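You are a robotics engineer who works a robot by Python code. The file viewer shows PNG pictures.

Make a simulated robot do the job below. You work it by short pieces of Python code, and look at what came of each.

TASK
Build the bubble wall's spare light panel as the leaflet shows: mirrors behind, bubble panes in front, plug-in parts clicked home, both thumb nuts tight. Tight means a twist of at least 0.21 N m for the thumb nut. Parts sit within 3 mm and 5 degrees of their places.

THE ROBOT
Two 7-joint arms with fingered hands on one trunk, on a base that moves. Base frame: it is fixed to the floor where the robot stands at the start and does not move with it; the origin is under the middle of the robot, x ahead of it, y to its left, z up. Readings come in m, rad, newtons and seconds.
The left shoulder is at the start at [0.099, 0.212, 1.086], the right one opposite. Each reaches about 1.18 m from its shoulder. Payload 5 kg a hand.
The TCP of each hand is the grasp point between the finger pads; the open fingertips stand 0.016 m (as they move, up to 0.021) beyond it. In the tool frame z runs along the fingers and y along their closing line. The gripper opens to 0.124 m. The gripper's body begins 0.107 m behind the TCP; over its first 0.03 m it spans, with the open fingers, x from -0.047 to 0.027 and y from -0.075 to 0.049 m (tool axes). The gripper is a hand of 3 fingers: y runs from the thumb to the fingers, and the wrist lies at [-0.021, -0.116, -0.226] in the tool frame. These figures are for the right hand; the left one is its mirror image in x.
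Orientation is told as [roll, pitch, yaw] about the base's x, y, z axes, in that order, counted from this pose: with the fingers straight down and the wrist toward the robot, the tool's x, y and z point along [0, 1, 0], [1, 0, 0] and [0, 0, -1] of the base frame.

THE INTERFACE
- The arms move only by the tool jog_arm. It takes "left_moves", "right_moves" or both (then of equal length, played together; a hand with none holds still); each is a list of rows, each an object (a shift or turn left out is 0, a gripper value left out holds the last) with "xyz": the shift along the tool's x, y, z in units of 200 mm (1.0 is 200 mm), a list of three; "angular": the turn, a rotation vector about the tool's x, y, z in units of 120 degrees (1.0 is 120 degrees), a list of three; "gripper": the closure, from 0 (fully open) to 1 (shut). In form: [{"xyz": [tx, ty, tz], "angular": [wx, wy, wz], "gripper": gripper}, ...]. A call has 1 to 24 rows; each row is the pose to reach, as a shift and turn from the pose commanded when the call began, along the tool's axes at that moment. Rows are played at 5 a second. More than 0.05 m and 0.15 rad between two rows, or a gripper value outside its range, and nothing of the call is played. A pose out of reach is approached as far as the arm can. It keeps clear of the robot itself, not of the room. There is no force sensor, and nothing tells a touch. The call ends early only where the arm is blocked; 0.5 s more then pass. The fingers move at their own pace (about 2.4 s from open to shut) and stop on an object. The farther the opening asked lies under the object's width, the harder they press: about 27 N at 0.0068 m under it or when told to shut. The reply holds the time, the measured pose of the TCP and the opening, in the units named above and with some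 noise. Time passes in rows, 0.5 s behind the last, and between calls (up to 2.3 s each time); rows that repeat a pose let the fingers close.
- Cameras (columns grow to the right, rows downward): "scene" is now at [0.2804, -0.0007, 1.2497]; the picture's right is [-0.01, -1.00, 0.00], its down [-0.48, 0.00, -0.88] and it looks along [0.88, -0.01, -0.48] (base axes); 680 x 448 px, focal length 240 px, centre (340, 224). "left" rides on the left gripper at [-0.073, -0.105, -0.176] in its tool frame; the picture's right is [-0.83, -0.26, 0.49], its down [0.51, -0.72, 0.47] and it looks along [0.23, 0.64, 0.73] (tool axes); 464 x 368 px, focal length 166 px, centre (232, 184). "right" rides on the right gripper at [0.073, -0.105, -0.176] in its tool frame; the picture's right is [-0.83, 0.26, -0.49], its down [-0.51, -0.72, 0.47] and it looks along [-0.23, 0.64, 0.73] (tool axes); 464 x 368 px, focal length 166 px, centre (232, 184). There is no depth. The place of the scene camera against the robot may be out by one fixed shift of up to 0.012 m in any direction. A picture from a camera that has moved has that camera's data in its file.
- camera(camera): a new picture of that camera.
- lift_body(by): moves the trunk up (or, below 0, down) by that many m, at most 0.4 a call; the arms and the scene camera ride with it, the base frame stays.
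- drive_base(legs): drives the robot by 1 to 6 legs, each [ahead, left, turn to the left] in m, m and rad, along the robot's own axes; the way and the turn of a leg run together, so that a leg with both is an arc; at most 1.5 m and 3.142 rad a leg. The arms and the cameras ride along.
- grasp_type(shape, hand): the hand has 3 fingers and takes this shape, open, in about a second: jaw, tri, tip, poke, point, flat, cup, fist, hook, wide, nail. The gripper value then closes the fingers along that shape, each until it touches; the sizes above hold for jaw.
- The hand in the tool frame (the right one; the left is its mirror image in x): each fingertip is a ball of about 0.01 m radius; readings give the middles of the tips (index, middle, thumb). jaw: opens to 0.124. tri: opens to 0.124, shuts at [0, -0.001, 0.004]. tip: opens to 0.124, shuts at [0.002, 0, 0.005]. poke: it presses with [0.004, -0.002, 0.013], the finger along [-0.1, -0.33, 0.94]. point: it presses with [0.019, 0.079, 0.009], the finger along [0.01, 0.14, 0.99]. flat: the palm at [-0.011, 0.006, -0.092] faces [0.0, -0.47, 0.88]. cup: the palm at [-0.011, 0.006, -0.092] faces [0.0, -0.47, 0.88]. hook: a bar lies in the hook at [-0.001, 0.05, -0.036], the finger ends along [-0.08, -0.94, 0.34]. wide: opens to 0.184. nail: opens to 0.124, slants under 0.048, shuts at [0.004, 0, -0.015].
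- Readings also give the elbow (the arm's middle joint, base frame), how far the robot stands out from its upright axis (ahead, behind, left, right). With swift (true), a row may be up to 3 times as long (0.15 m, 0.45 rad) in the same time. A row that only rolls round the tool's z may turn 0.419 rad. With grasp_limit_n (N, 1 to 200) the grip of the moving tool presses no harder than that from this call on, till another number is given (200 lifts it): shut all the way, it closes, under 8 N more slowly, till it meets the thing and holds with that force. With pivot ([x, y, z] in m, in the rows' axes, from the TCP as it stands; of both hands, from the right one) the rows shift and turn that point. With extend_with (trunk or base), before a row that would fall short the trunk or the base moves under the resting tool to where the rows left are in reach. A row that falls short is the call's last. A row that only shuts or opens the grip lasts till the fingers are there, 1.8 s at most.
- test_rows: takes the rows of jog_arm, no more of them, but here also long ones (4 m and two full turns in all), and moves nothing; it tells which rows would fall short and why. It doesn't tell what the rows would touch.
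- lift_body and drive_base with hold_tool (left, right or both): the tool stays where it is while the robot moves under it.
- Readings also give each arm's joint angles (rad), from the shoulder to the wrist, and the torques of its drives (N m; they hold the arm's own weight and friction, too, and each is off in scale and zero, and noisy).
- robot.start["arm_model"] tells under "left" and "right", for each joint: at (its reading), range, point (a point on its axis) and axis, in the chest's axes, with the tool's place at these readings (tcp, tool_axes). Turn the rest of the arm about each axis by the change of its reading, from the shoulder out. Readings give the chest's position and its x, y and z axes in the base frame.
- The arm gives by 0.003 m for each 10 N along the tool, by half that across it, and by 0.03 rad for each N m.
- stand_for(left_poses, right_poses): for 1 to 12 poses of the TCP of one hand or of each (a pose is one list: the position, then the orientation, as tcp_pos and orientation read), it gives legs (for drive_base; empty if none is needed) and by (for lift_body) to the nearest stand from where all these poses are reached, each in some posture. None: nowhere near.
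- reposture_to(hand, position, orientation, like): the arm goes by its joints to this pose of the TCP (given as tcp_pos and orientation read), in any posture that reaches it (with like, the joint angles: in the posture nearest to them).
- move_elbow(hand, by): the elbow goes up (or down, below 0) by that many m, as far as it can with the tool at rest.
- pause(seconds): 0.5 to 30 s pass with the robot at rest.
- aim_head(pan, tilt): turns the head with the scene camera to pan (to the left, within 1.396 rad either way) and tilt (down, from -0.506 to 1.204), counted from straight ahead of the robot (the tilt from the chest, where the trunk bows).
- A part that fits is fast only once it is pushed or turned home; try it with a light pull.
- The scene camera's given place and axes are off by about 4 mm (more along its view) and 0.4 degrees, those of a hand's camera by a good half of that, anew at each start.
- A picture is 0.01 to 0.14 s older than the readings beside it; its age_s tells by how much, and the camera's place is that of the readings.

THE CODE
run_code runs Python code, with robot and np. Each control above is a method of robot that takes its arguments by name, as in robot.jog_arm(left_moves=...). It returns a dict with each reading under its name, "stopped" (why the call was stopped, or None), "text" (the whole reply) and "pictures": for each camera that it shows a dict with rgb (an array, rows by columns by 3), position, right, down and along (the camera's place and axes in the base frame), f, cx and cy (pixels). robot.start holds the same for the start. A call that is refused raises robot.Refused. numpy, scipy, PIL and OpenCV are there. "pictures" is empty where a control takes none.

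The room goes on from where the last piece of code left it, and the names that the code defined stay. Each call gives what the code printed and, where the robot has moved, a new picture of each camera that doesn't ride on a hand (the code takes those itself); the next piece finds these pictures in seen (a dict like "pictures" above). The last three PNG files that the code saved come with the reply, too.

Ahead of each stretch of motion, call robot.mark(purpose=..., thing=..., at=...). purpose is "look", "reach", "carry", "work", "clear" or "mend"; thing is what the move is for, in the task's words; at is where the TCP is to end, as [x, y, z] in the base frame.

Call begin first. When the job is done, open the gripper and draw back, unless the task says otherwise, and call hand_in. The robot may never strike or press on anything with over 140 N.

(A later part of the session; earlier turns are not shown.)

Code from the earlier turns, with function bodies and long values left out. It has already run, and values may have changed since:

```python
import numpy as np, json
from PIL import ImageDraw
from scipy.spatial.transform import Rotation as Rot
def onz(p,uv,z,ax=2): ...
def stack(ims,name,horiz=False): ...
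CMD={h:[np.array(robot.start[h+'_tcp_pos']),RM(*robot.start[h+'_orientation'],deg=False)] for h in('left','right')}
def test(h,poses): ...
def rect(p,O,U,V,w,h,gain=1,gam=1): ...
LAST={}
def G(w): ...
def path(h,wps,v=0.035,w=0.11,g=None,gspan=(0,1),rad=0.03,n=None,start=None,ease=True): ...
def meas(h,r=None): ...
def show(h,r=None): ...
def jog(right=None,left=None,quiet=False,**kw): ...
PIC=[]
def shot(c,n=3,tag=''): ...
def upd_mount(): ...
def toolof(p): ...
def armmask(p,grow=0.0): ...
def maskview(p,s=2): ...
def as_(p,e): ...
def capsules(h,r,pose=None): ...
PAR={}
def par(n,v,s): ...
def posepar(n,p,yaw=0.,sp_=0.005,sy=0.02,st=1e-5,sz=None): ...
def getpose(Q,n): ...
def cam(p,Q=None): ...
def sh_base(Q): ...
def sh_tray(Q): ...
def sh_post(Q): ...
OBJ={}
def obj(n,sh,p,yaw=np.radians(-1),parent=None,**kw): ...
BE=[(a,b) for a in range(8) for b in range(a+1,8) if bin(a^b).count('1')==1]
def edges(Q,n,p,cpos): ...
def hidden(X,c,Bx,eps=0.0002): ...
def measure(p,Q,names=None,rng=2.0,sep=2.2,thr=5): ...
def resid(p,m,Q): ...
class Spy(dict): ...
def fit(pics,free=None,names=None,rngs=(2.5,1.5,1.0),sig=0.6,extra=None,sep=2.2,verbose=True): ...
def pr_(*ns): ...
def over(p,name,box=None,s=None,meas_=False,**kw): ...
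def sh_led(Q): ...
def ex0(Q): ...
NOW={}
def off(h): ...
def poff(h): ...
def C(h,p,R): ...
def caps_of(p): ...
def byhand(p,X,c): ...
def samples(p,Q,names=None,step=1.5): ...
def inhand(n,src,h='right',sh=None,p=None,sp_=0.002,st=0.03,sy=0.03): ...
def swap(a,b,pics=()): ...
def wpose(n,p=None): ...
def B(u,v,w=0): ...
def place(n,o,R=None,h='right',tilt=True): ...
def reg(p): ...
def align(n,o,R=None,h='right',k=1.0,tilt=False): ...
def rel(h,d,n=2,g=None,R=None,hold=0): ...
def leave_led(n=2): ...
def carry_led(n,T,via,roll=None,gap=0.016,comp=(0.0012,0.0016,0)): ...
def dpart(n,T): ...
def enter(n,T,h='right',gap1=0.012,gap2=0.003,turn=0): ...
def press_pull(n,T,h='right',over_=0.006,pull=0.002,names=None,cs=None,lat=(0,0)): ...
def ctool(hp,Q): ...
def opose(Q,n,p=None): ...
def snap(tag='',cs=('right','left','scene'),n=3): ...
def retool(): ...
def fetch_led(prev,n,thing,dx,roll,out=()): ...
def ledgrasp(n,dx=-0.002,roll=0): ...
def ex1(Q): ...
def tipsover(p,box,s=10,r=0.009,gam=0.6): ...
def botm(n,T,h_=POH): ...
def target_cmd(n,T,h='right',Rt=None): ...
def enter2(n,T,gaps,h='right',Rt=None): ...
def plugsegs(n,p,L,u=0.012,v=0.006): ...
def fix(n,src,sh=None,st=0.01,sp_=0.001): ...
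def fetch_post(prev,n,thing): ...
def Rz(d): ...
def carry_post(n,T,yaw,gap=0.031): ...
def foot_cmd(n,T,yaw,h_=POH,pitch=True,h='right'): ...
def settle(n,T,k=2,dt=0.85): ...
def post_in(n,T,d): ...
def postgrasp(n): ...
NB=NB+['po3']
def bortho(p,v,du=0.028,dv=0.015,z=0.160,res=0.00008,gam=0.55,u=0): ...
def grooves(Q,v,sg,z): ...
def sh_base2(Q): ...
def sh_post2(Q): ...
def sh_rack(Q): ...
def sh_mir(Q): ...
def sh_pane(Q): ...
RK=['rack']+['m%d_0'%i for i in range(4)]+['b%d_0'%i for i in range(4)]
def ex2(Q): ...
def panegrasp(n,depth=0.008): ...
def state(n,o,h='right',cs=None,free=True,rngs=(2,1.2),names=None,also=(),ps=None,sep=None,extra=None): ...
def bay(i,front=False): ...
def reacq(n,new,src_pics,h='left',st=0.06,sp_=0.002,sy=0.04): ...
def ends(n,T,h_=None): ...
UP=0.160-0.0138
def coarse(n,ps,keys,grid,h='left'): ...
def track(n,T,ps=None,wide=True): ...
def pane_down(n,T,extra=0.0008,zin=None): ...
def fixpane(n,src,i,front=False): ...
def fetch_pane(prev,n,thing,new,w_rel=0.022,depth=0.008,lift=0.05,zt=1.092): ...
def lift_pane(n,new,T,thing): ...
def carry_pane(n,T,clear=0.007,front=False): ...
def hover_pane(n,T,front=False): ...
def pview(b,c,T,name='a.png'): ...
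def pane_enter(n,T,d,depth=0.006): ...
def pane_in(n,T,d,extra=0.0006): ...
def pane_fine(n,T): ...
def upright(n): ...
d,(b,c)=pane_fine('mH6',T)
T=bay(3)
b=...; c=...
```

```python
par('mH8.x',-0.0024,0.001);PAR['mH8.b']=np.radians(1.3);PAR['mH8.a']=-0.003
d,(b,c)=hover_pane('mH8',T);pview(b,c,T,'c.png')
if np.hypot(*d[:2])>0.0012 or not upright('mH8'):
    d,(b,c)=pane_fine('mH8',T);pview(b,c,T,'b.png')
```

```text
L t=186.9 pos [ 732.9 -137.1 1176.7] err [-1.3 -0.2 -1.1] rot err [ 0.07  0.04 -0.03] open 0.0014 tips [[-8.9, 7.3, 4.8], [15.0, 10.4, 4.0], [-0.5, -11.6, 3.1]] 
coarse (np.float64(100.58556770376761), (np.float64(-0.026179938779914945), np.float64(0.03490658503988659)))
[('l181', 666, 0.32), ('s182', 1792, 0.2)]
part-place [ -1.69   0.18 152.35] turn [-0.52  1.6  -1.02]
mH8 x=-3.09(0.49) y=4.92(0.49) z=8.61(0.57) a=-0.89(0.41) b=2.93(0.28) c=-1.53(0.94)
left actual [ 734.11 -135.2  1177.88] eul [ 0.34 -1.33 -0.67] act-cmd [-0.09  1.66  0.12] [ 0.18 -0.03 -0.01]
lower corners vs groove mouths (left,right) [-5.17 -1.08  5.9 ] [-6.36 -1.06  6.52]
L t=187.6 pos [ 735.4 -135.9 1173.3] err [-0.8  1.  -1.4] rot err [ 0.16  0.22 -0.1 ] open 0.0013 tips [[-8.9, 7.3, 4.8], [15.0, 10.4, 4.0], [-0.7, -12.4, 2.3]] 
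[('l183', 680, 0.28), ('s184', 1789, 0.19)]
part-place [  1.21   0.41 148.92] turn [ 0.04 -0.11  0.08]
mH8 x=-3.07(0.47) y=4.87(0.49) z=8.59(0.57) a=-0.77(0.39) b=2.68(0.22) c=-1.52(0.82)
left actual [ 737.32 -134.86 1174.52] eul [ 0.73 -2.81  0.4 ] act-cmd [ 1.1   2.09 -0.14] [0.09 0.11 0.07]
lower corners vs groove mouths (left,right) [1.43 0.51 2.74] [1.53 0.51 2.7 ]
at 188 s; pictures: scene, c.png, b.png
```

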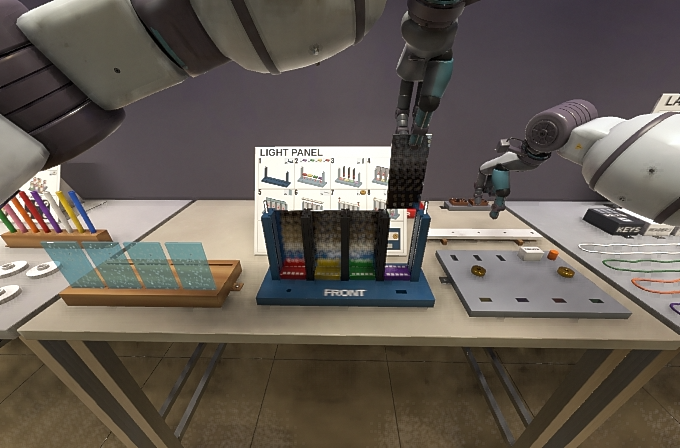

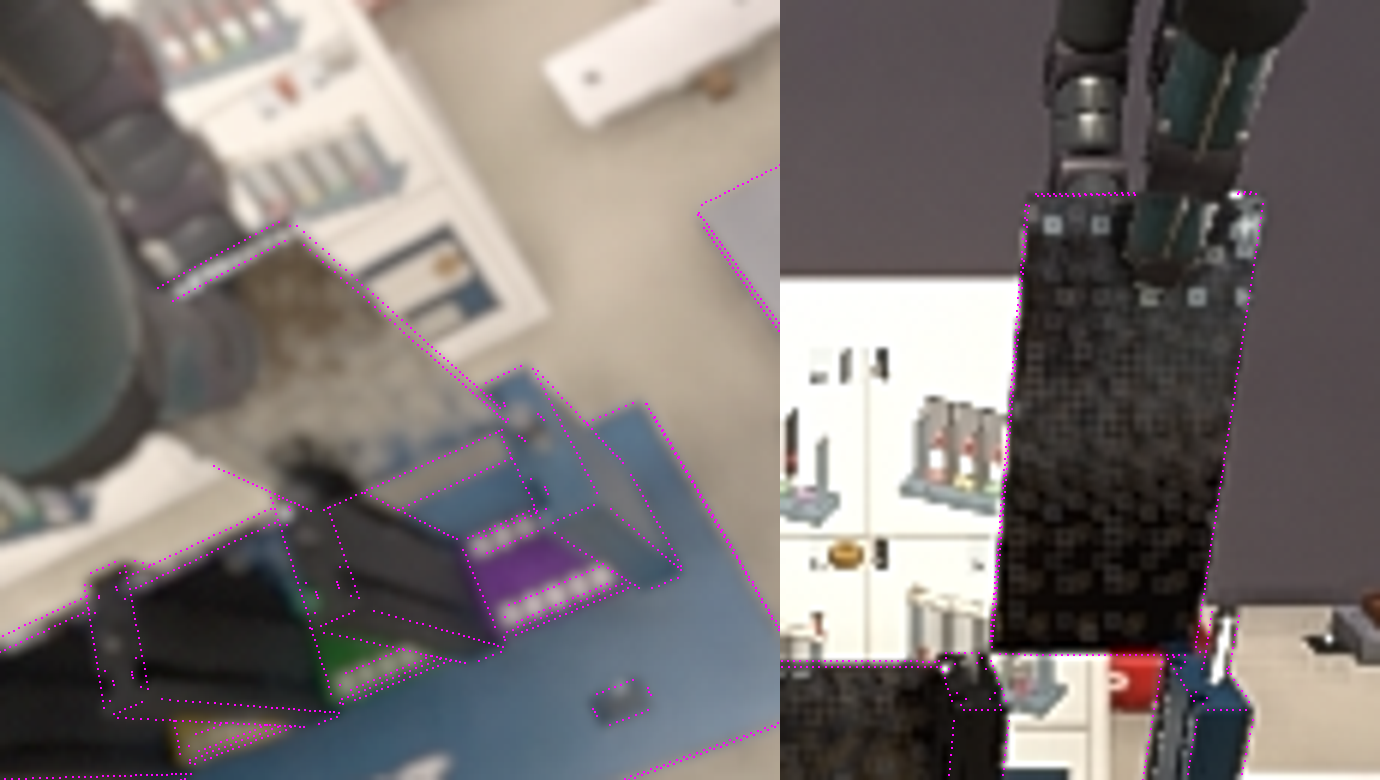

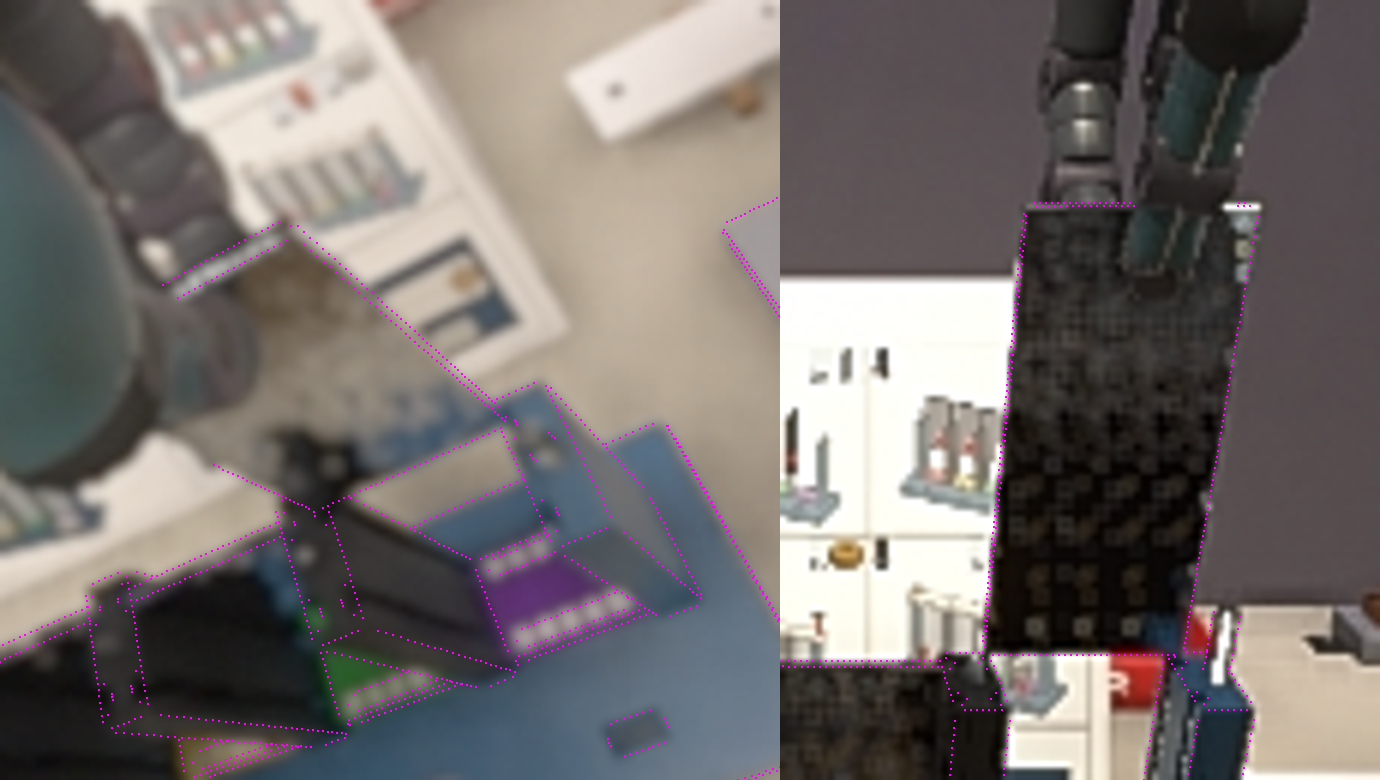

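```python
ok,(b,c)=pane_in('mH8',T,d)
stack([over(b,None,(190,160,330,300),6,gam=0.7),over(c,None,(340,150,450,290),6)],'a.png',True)
```

```text
L t=188.7 pos [ 734.2 -136.7 1164.5] err [-0.5  0.7 -1.4] rot err [ 0.16  0.11 -0.21] open 0.0013 tips [[-8.9, 7.3, 4.8], [15.0, 9.8, 4.0], [-0.7, -12.4, 2.3]] 
[('l185', 698, 0.29), ('s186', 1793, 0.2)]
part-place [ -0.56  -0.1  141.  ] turn [ 0.31 -0.04  0.69]
mH8 x=-2.91(0.47) y=4.78(0.58) z=8.13(0.58) a=-0.52(0.43) b=2.78(0.23) c=-0.84(0.88)
left actual [ 735.35 -135.25 1167.06] eul [ 0.79 -2.83  0.32] act-cmd [0.62 2.18 1.11] [ 0.15  0.09 -0.01]
lower corners vs groove mouths (left,right) [-0.87  0.69 -5.01] [-0.05  0.69 -5.38]
L t=190.8 pos [ 733.8 -136.1 1025.1] err [-1.3  1.3  1.2] rot err [ 0.16 -0.01 -0.16] open 0.0014 tips [[-8.9, 7.3, 4.8], [15.0, 9.8, 4.0], [-0.7, -12.4, 2.3]] 
[('l187', 875, 0.3), ('s188', 1656, 0.21)]
part-place [-0.91  0.43  0.5 ] turn [ 0.67 -2.55  0.8 ]
mH8 x=-3.05(0.65) y=5.49(0.99) z=8.13(0.82) a=-0.08(1.25) b=0.34(3.15) c=-0.66(1.62)
left actual [ 735.16 -135.44 1026.56] eul [ 0.72 -2.9   0.29] act-cmd [0.03 1.92 2.68] [ 0.08  0.02 -0.04]
lower corners vs groove mouths (left,right) [   5.03    2.22 -145.15] [   6.02    2.23 -145.95]
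lag change 2.82
at 191 s; pictures: scene, a.png
```

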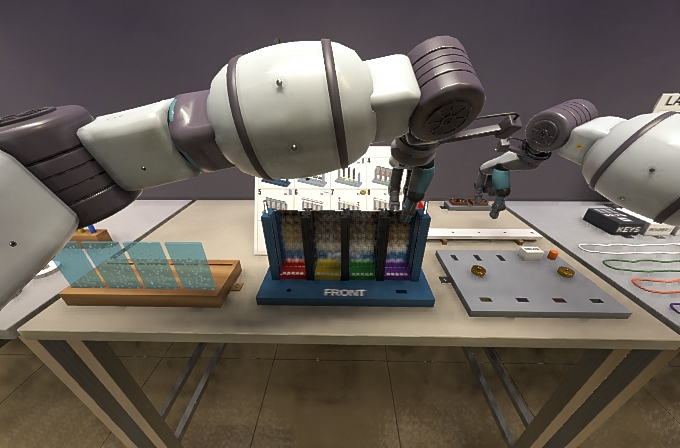

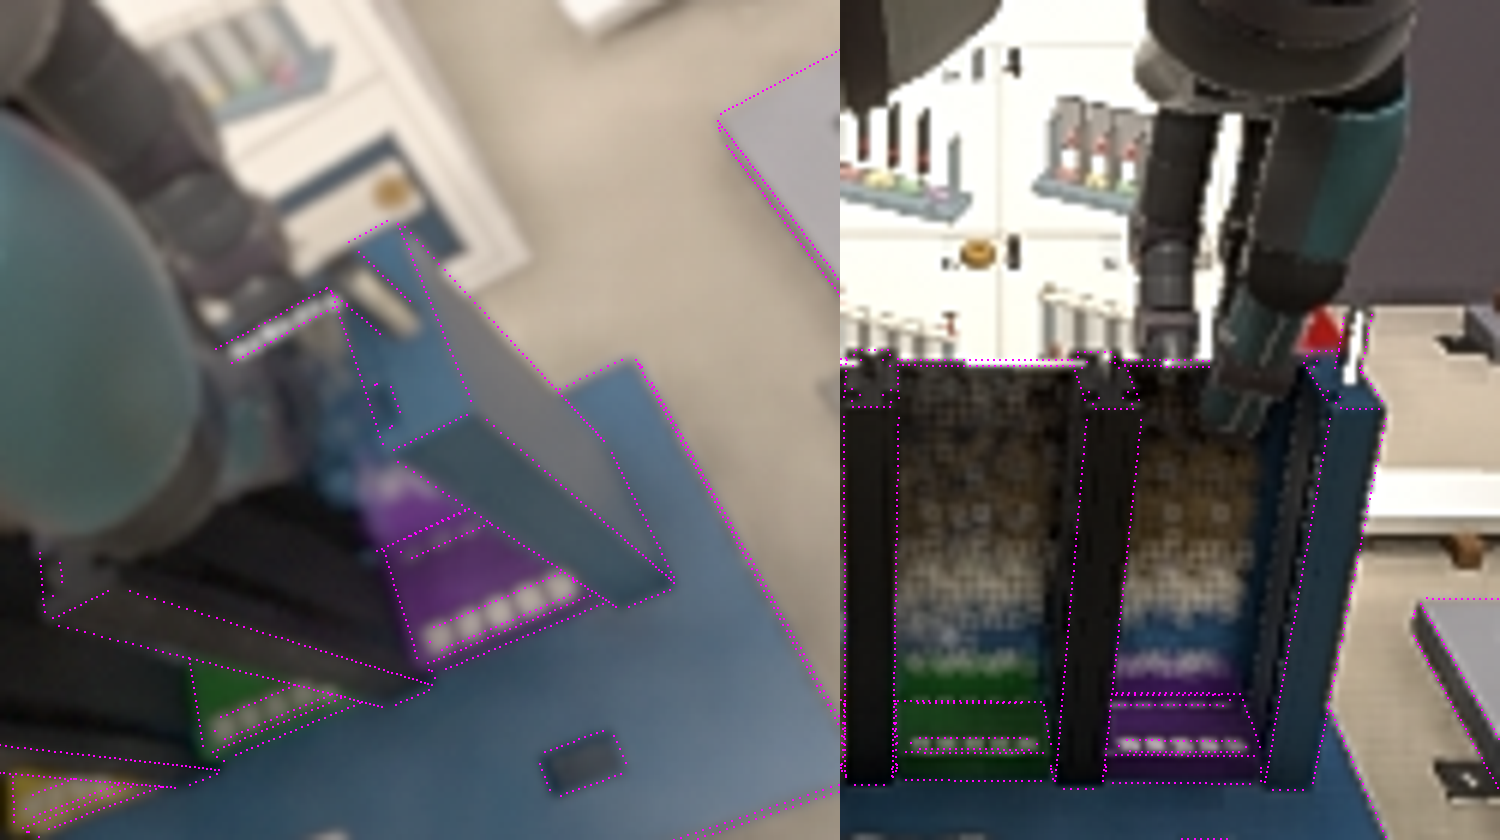

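```python
byid={p['id']:p for p in PIC}
p=byid[180];tp,tR=ctool(byid[179],PAR)
for nm,uv in(('DIP',(91.2,173.8)),('PIP',(90.4,157.4))):
    for dx in(-0.018,-0.021):
        X=onz(cam(p),uv,tp[1]+dx,ax=1);print(nm,dx,np.round(tR.T@(X-tp)*1000,1))
# profile: picture mapped on the plane through the index finger's inner side
def prof(p,hp,dx,name=None):
    tp,tR=ctool(hp,PAR);O=tp+tR@[dx,-0.05,-0.08];im=rect(cam(p),O,tR@[0,0.11,0],tR@[0,0,0.11],660,660,gam=0.6);d=ImageDraw.Draw(im)
    for y in range(-50,61,10):
        d.text(((y+50)*6,2),str(y),fill=(255,0,255))
        for z in range(-80,31,10): d.rectangle([(y+50)*6-1,(z+80)*6-1,(y+50)*6,(z+80)*6],fill=(255,0,255))
    for z in range(-80,31,10): d.text((2,(z+80)*6),str(z),fill=(255,0,255))
    return im
stack([prof(byid[180],byid[179],-0.019),prof(byid[179],byid[179],-0.012)],'a.png',True)
```

```text
DIP -0.018 [-17.7  18.6 -10.5]
DIP -0.021 [-20.7  15.8 -11.3]
PIP -0.018 [-17.6  33.2 -40.6]
PIP -0.021 [-20.6  30.3 -41.2]
at 191 s; pictures: a.png
```

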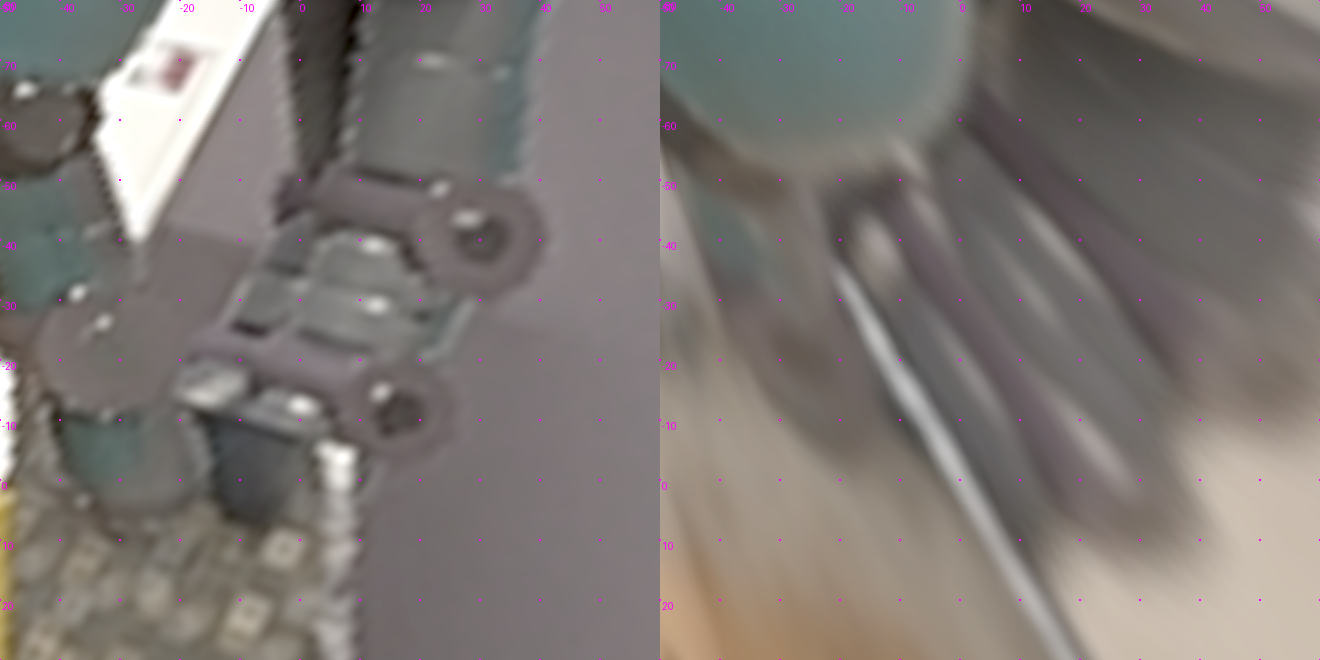

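```python
fixpane('m4','mH8',3)
b,c=fetch_pane('fourth mirror','b0_0','first bubble pane','bH0',depth=0.003)
stack([over(b,None,(180,170,340,310),5,gam=0.8),over(c,None,(110,160,290,300),5)],'a.png',True)
T=bay(0,True)
if LAST['r']['left_opening']<0.008:
    b,c=lift_pane('bH0','bH1',T,'first bubble pane')
    stack([over(b,None,(180,170,340,310),5,gam=0.8),over(c,None,(110,130,270,290),5)],'b.png',True)
```

```text
L t=197.7 pos [666.  288.2 997.5] err [-1.4 -0.3  0. ] rot err [0.23 0.05 0.07] open 0.0001 tips [[-7.9, 8.4, 5.4], [14.9, 9.1, 5.0], [0.0, -13.6, 4.3]] 
[('l189', 1520, 0.27), ('s190', 1672, 0.2)]
part-place [ 0.38 -0.08  0.65] turn [ 0.58 -0.18  1.75]
bH0 x=0.42(0.74) y=4.02(0.67) z=2.76(1.17) a=0.51(1.55) b=0.01(2.06) c=1.57(1.07)
left actual [666.14 289.71 999.15] eul [ 0.07 -0.19 -0.99] act-cmd [-1.3   1.21  1.68] [ 0.07 -0.19  0.17]
L t=199.4 pos [ 666.7  288.9 1096.6] err [-0.7  0.4 -0.9] rot err [0.12 0.06 0.07] open 0.0001 tips [[-9.2, 7.1, 6.5], [16.4, 9.8, 3.9], [0.7, -11.9, 4.1]] 
coarse (np.float64(135.63771535004005), (np.float64(0.05235987755982989), np.float64(0.0)))
[('l191', 1179, 0.33), ('s192', 1719, 0.2)]
part-place [-46.5  188.35  67.86] turn [3.89 0.24 0.91]
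bH1 x=0.59(0.52) y=4.00(0.51) z=3.03(0.72) a=3.92(0.47) b=0.30(0.46) c=0.73(0.61)
left actual [ 667.09  289.94 1098.92] eul [-0.03 -0.06 -0.98] act-cmd [-0.36  1.44  1.45] [-0.03 -0.06  0.19]
at 199 s; pictures: scene, a.png, b.png
```

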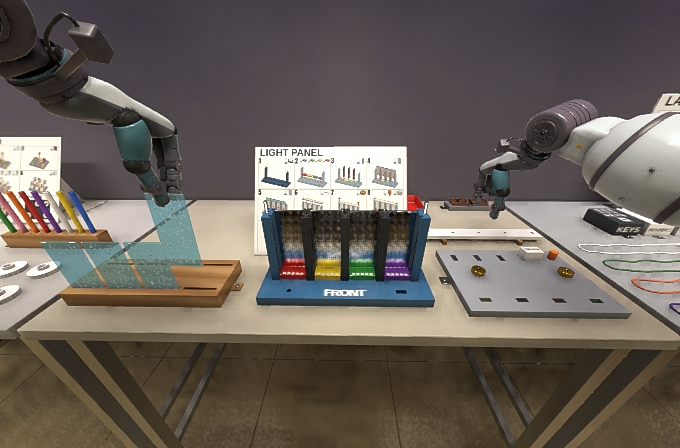

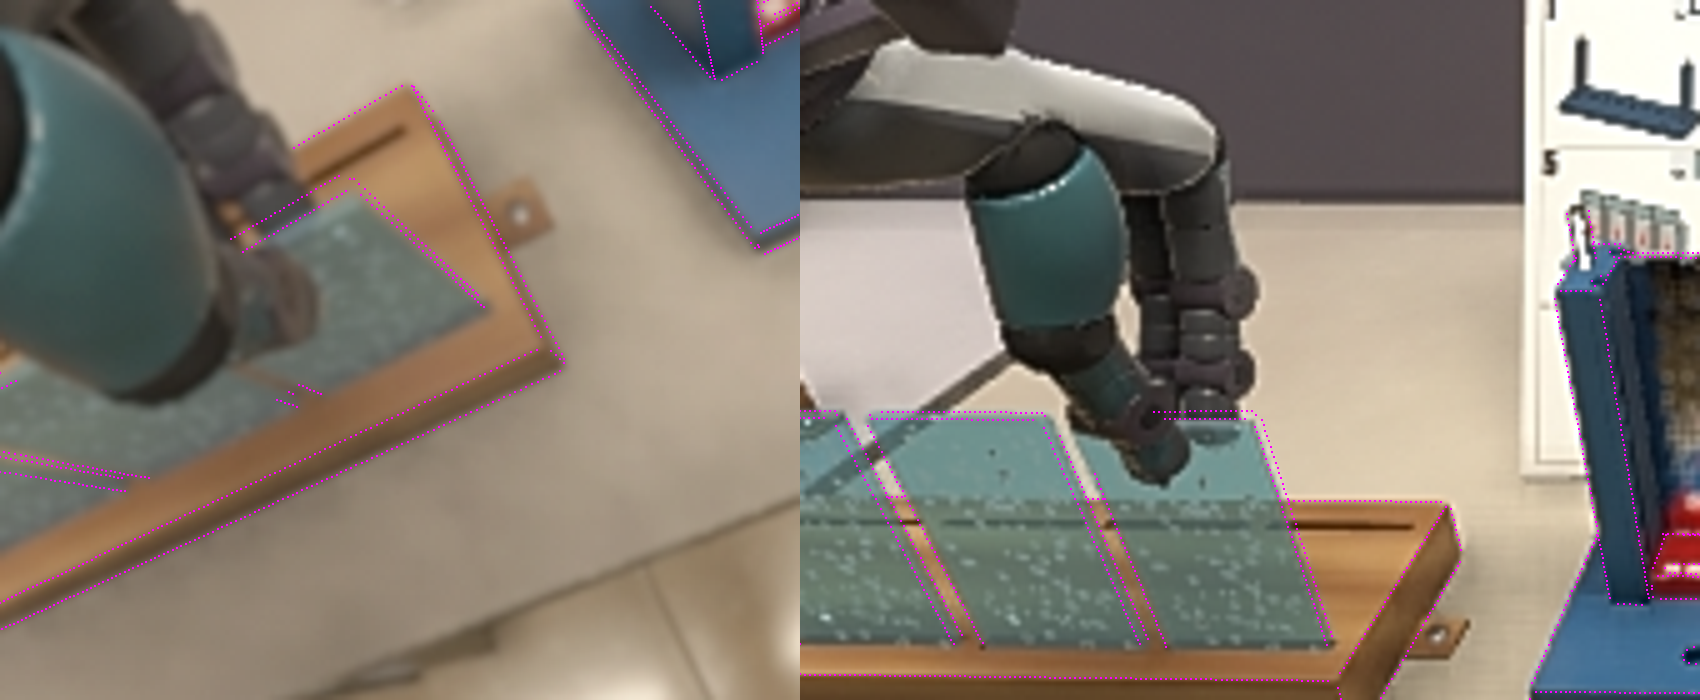

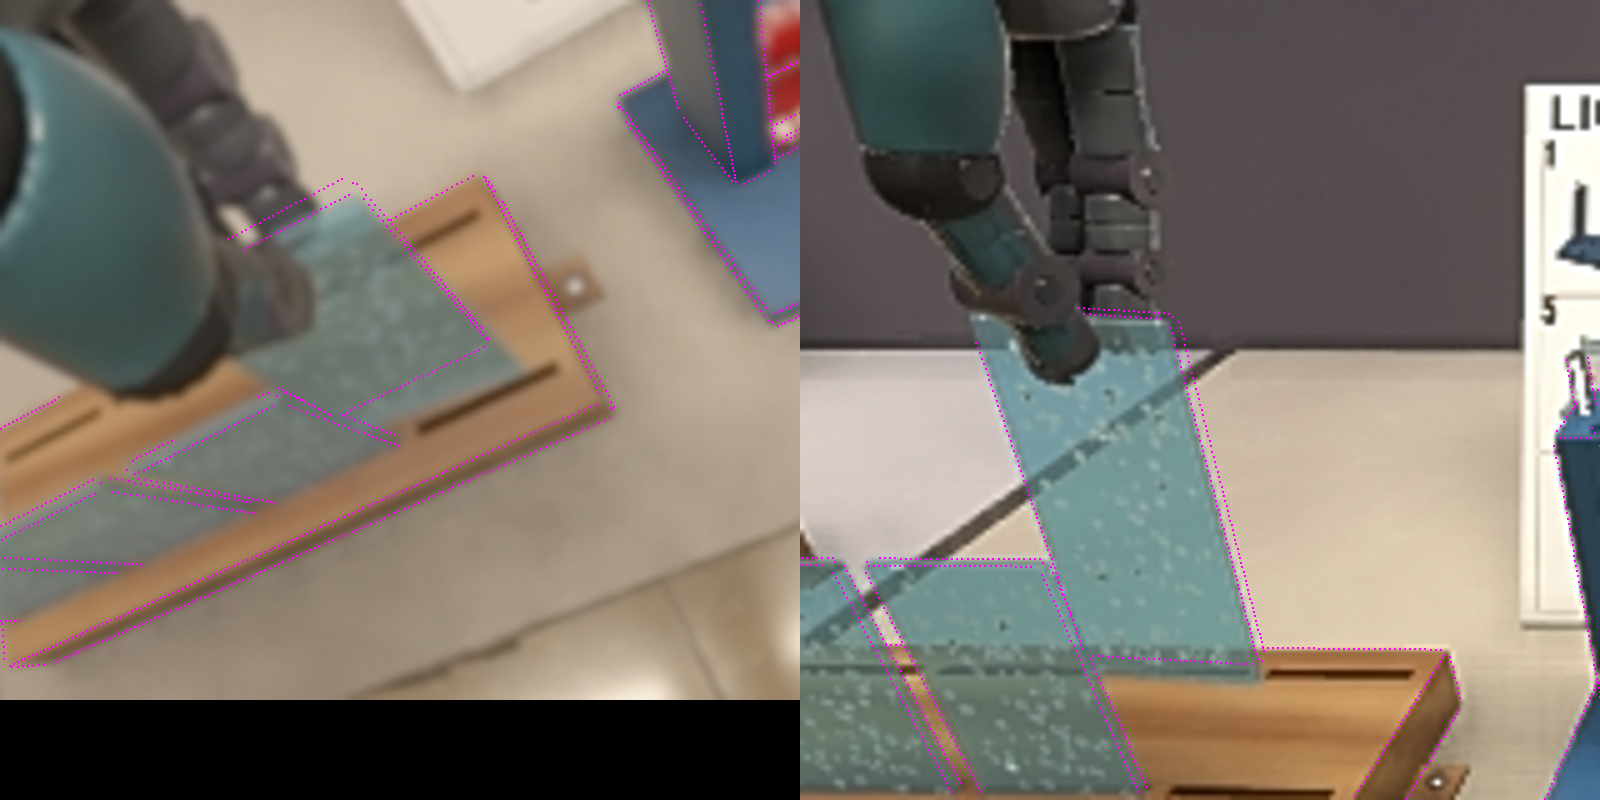

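```python
_samples=samples
def silk(n,p,Q):
    o,R=opose(Q,n,p);c=R.T@(cam(p,Q)['position']-o);s_=OBJ[n][0](Q)[0];lo,hi=np.array(s_[1]),np.array(s_[2]);keep=[]
    for k,(a,b) in enumerate(BE):
        ax=[i for i in range(3) if not((a^b)>>i)&1];f=[(c[i]>hi[i]) if (a>>i)&1 else (c[i]<lo[i]) for i in ax]
        if f[0]!=f[1]: keep.append(k)
    return keep
def samples(p,Q,names=None,step=1.5):
    S=_samples(p,Q,names,step);K={n:silk(n,p,Q) for n in p['objs'] if OBJ[n][0] is sh_pane}
    return [s for s in S if s[0] not in K or s[1] in K[s[0]]]
sub=[byid[i] for i in(0,4,5,9,62,105,107,118,121,123,155,165,177,178)]
BP=['b%d_0'%i for i in range(4)]
def ex3(Q): return [(Q[n+'.z']-Q['b0_0.z'])/0.0002 for n in BP[1:]]+[Q[n+'.a']/0.002 for n in BP]
fit(sub,free=BP+['bp.v','bp.t'],names=BP,extra=ex3,rngs=(1.5,1.0),sep=1.5);pr_(*BP,'bp')
for k,v,s_ in(('x',-0.003,0.001),('y',0.004,0.0015),('z',0.002,0.0012),('a',0.03,0.06),('b',0.08,0.06),('c',0,0.04)): par('bH1.'+k,v,s_)
print(coarse('bH1',[b,c],['a','b'],[np.radians(np.arange(-3,3.1,0.75)),np.radians(np.arange(-3,4.1,0.8))]))
state('bH1',T,'left',names=['bH1']+NB+RK,ps=[b,c],rngs=(2.5,1.6,1.2))
stack([over(b,None,(180,170,340,310),5,gam=0.8),over(c,None,(110,130,270,290),5)],'b.png',True)
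```

```text
[('s0', 320, 0.15), ('l4', 189, 0.34), ('s5', 318, 0.19), ('l9', 190, 0.33), ('l62', 191, 0.33), ('s105', 321, 0.12), ('s107', 321, 0.18), ('l118', 303, 0.28), ('l121', 304, 0.3), ('l123', 235, 0.3), ('l155', 276, 0.36), ('l165', 336, 0.45), ('l177', 258, 0.46), ('s178', 336, 0.14)]
b0_0 x=666.40(0.11) y=293.71(0.14) z=1000.74(0.15) a=-0.04(0.10) b=0.15(0.14) c=-1.00(0.17)
b1_0 x=667.95(0.11) y=373.74(0.19) z=1000.70(0.18) a=0.00(0.11) b=-0.05(0.15) c=-1.24(0.16)
b2_0 x=669.77(0.12) y=454.10(0.24) z=1000.71(0.19) a=0.01(0.11) b=-0.06(0.16) c=-1.27(0.19)
b3_0 x=671.74(0.11) y=534.29(0.27) z=1000.78(0.17) a=-0.01(0.11) b=0.22(0.16) c=-0.94(0.17)
bp t=2.27(0.08) v=34.09(0.10) h=145.00(0.00)
(np.float64(108.5975094522386), (np.float64(0.013089969389957472), np.float64(-0.038397243543875255)))
[('l191', 1169, 0.32), ('s192', 1664, 0.2)]
part-place [-49.66 188.54  66.36] turn [ 1.57  3.2  -2.5 ]
bH1 x=-2.54(0.52) y=4.28(0.56) z=1.61(0.58) a=1.60(0.38) b=3.26(0.34) c=-2.69(0.81)
left actual [ 667.06  289.86 1098.85] eul [-0.03 -0.06 -0.97] act-cmd [-0.39  1.36  1.38] [-0.03 -0.06  0.19]
at 199 s; pictures: b.png
```

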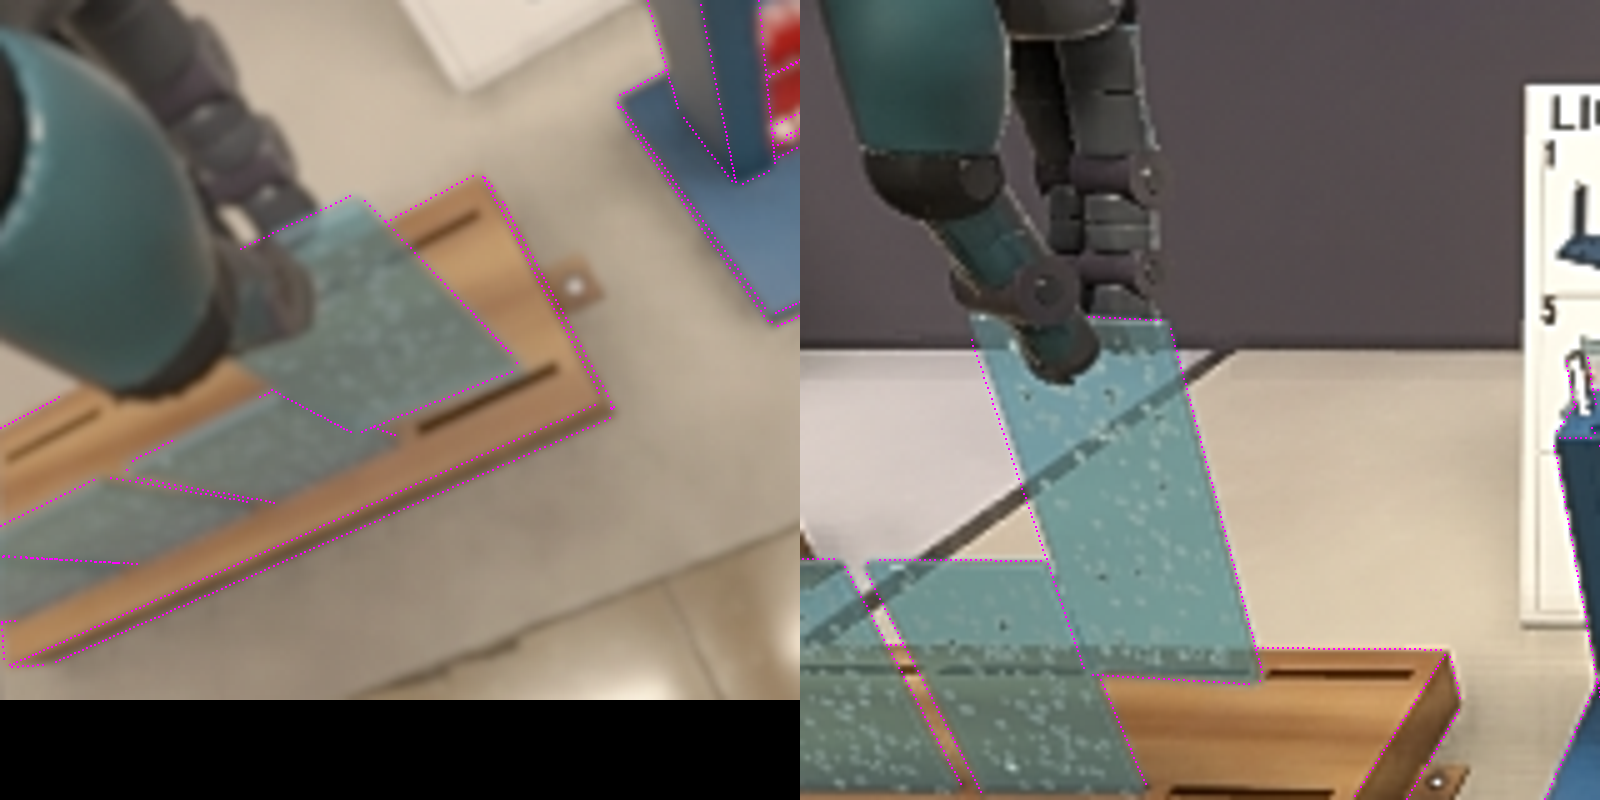

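```python
e0=np.array([PAR['bH1.'+k] for k in 'abc'])
LAST['r']=robot.pause(seconds=0.8);show('left')
d,(b,c)=track('bH1',T,wide=False)
e1=np.array([PAR['bH1.'+k] for k in 'abc']);print(np.degrees(e1-e0))
if abs(e1-e0)[:2].max()<0.012 and PAR['bH1.z']>0.0003:
    d,(b,c)=hover_pane('bH1',T,front=True);pview(b,c,T,'c.png')
```

```text
L t=200.2 pos [ 666.6  288.8 1096.6] err [-0.8  0.3 -0.9] rot err [0.23 0.05 0.07] open 0.0001 tips [[-9.2, 7.1, 6.5], [16.4, 9.8, 3.9], [0.7, -11.9, 4.1]] 
[('l193', 1170, 0.32), ('s194', 1661, 0.2)]
part-place [-49.38 188.27  66.25] turn [ 1.37  3.46 -3.38]
bH1 x=-2.31(0.50) y=4.15(0.58) z=1.64(0.58) a=1.36(0.39) b=3.51(0.30) c=-3.57(0.71)
left actual [ 667.09  289.72 1098.7 ] eul [ 0.01 -0.05 -0.98] act-cmd [-0.35  1.21  1.23] [ 0.01 -0.05  0.18]
lower corners vs groove mouths (left,right) [-55.86 192.19 -78.83] [-59.97 192.33 -80.46]
[-0.2389  0.249  -0.872 ]
L t=202.8 pos [ 710.9   97.7 1182.5] err [-1.2 -1.6 -2.2] rot err [ 0.09 -0.01 -0.02] open 0.0001 tips [[-7.7, 6.9, 4.9], [16.9, 10.7, 5.3], [0.7, -11.9, 4.1]] 
coarse (np.float64(132.37215040605184), (np.float64(-0.026179938779914945), np.float64(0.0)))
[('l195', 884, 0.27), ('s196', 1671, 0.2)]
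part-place [ -1.86  -1.58 152.73] turn [-1.58  0.13 -0.77]
bH1 x=-2.78(0.46) y=4.12(0.47) z=2.60(0.44) a=-0.26(0.31) b=3.79(0.26) c=-4.39(0.81)
left actual [ 711.62   99.09 1184.51] eul [-1.59 -3.55  2.55] act-cmd [-0.46 -0.2  -0.2 ] [-0.01 -0.13  0.06]
lower corners vs groove mouths (left,right) [-1.79 -5.58  5.65] [-2.7  -5.54  7.52]
at 203 s; pictures: scene, c.png
```

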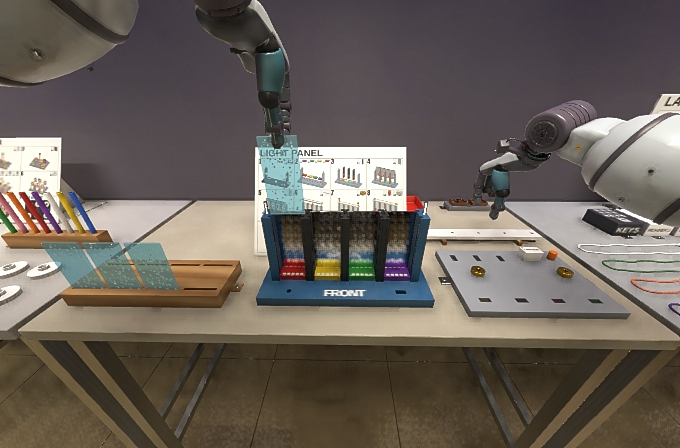

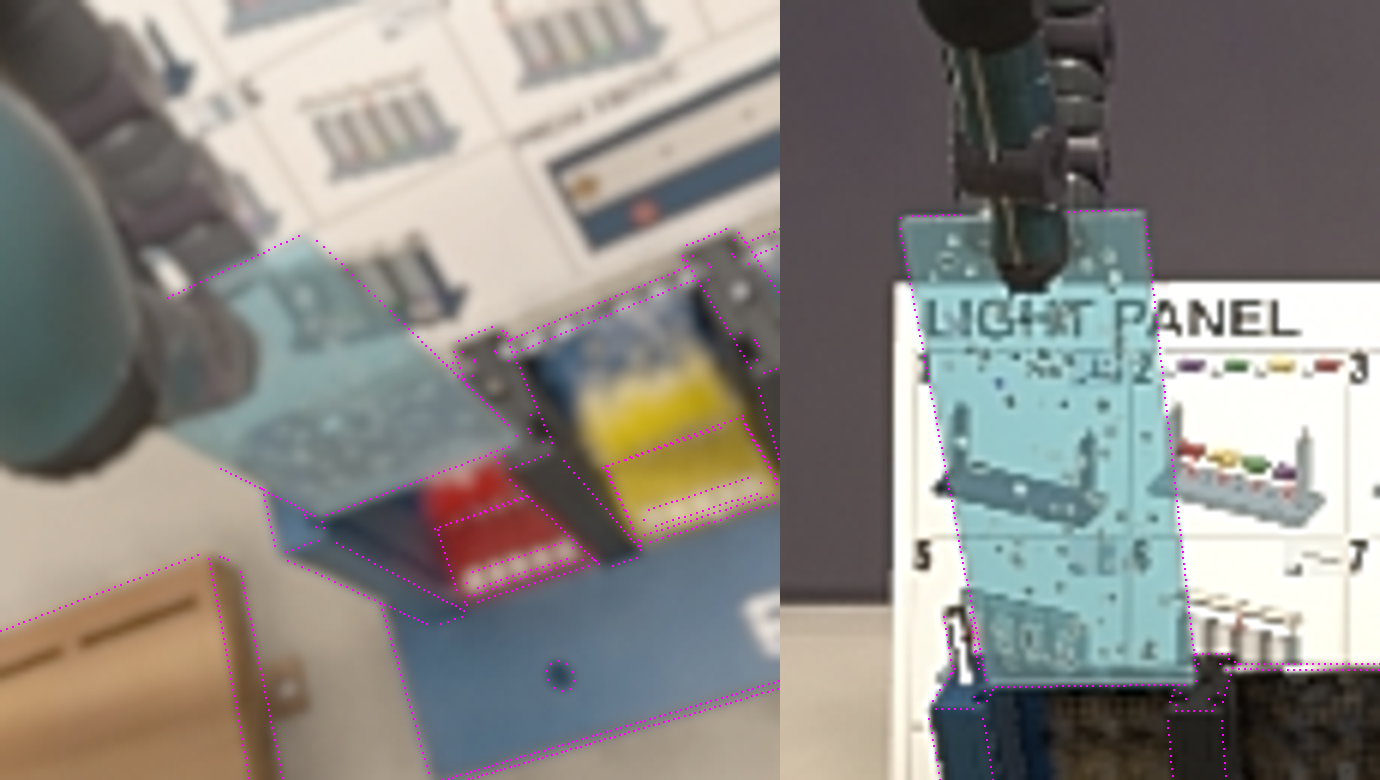

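```python
d,(b,c)=pane_fine('bH1',T)
LAST['r']=robot.pause(seconds=0.6);show('left')
d,(b,c)=track('bH1',T,wide=False);pview(b,c,T,'b.png')
```

```text
L t=203.5 pos [ 713.   101.6 1180.6] err [-1.   0.7 -0.5] rot err [ 0.06  0.18 -0.18] open 0.0001 tips [[-7.7, 6.9, 4.9], [16.9, 10.7, 5.3], [0.7, -11.9, 4.1]] 
[('l197', 892, 0.25), ('s198', 1672, 0.2)]
part-place [  0.66   1.44 149.22] turn [-0.19  0.17 -0.09]
bH1 x=-2.56(0.47) y=4.46(0.47) z=2.11(0.45) a=-0.42(0.31) b=3.72(0.29) c=-4.28(0.84)
left actual [ 714.02  101.79 1181.37] eul [-0.03 -3.56  3.02] act-cmd [-0.02  0.86  0.29] [-0.03  0.11 -0.14]
lower corners vs groove mouths (left,right) [0.3  0.97 2.91] [0.19 0.97 3.13]
L t=204.1 pos [ 713.   101.3 1180.8] err [-1.   0.4 -0.3] rot err [-0.06  0.17 -0.18] open 0.0001 tips [[-9.6, 6.0, 4.6], [16.9, 10.7, 5.3], [0.7, -11.9, 4.1]] 
[('l199', 895, 0.26), ('s200', 1668, 0.19)]
part-place [  0.16   0.89 148.95] turn [-0.34 -0.74 -1.05]
bH1 x=-3.06(0.51) y=4.21(0.51) z=1.68(0.45) a=-0.63(0.35) b=2.80(0.28) c=-5.22(0.94)
left actual [ 713.96  101.52 1181.55] eul [-0.04 -3.55  3.  ] act-cmd [-0.07  0.59  0.47] [-0.03  0.11 -0.16]
lower corners vs groove mouths (left,right) [ 2.65 -0.02  2.56] [ 1.39 -0.01  2.96]
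at 204 s; pictures: scene, b.png
```

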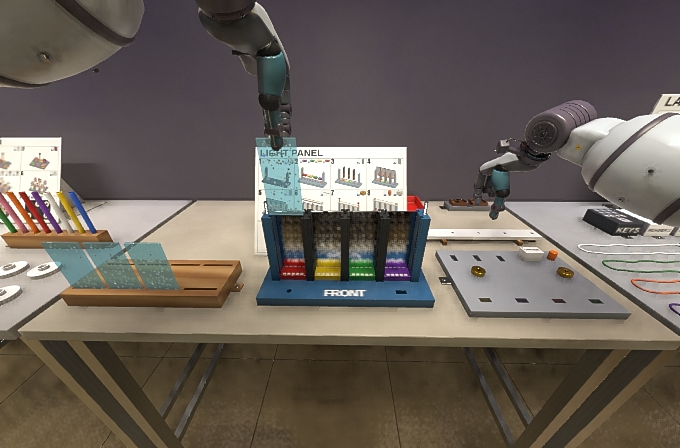

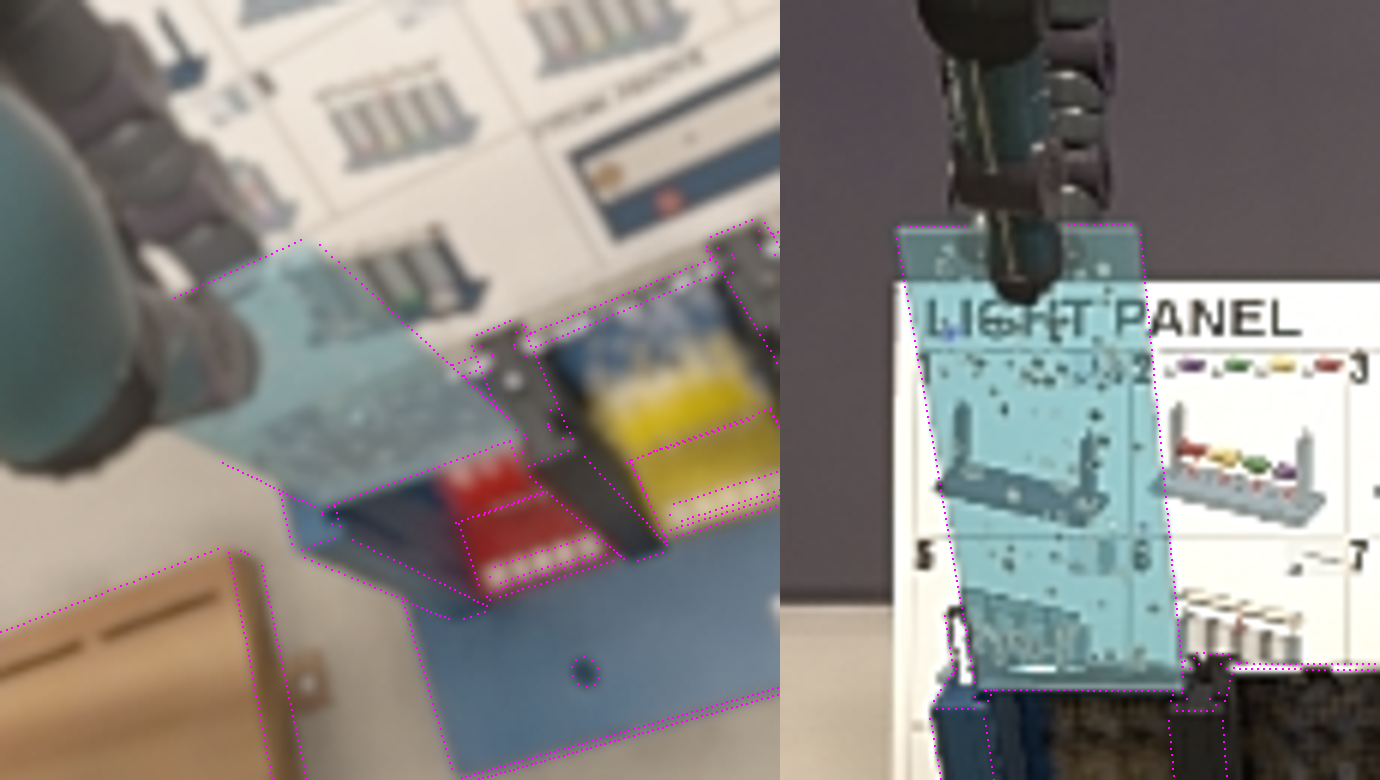

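```python
jog(left=[(CMD['left'][0]+[0,0,0.001],CMD['left'][1],None)]*2,grasp_limit_n=8)
d,(b,c)=track('bH1',T,wide=False)
for i in range(2):
    LAST['r']=robot.pause(seconds=0.6);show('left')
    d,(b,c)=track('bH1',T,wide=False)
pview(b,c,T,'b.png')
```

```text
L t=205.0 pos [ 713.4  100.4 1180.7] err [-0.6 -0.5 -1.4] rot err [-0.06  0.17 -0.18] open 0.0001 tips [[-8.2, 6.6, 4.9], [16.9, 10.7, 5.3], [-0.6, -13.2, 3.8]] 
[('l201', 898, 0.28), ('s202', 1677, 0.2)]
part-place [ -0.12   0.86 150.2 ] turn [-0.9  -1.21  0.58]
bH1 x=-3.38(0.52) y=3.81(0.57) z=2.11(0.54) a=-0.99(0.43) b=2.38(0.29) c=-3.56(1.02)
left actual [ 714.    101.9  1182.41] eul [-0.13 -3.59  2.98] act-cmd [-0.03  0.97  0.33] [-0.12  0.07 -0.19]
lower corners vs groove mouths (left,right) [ 2.64 -1.39  3.52] [ 3.3  -1.37  4.58]
L t=205.6 pos [ 713.4  100.4 1180.7] err [-0.6 -0.5 -1.4] rot err [-0.06  0.17 -0.18] open 0.0001 tips [[-8.2, 6.6, 4.9], [16.9, 10.7, 5.3], [-0.6, -13.2, 3.8]] 
[('l203', 913, 0.26), ('s204', 1682, 0.19)]
part-place [  0.11   1.15 149.5 ] turn [-1.66 -0.72 -1.19]
bH1 x=-3.16(0.48) y=4.14(0.50) z=1.51(0.43) a=-1.87(0.33) b=2.88(0.25) c=-5.32(0.79)
left actual [ 713.99  101.85 1182.3 ] eul [-0.12 -3.6   2.98] act-cmd [-0.04  0.92  0.21] [-0.11  0.06 -0.19]
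lower corners vs groove mouths (left,right) [ 2.55 -3.1   2.39] [ 1.12 -3.05  4.35]
L t=206.2 pos [ 713.4  100.4 1180.6] err [-0.6 -0.5 -1.5] rot err [-0.06  0.17 -0.18] open 0.0001 tips [[-8.2, 6.6, 4.9], [16.9, 10.7, 5.3], [-0.6, -13.2, 3.8]] 
[('l205', 917, 0.28), ('s206', 1682, 0.19)]
part-place [  0.16   1.15 149.46] turn [-1.68 -0.69 -1.39]
bH1 x=-3.13(0.47) y=4.15(0.49) z=1.52(0.44) a=-1.91(0.32) b=2.90(0.25) c=-5.52(0.76)
left actual [ 714.01  101.84 1182.24] eul [-0.12 -3.6   2.97] act-cmd [-0.02  0.91  0.15] [-0.11  0.07 -0.2 ]
lower corners vs groove mouths (left,right) [ 2.63 -3.18  2.33] [ 0.96 -3.13  4.33]
at 206 s; pictures: scene, b.png
```

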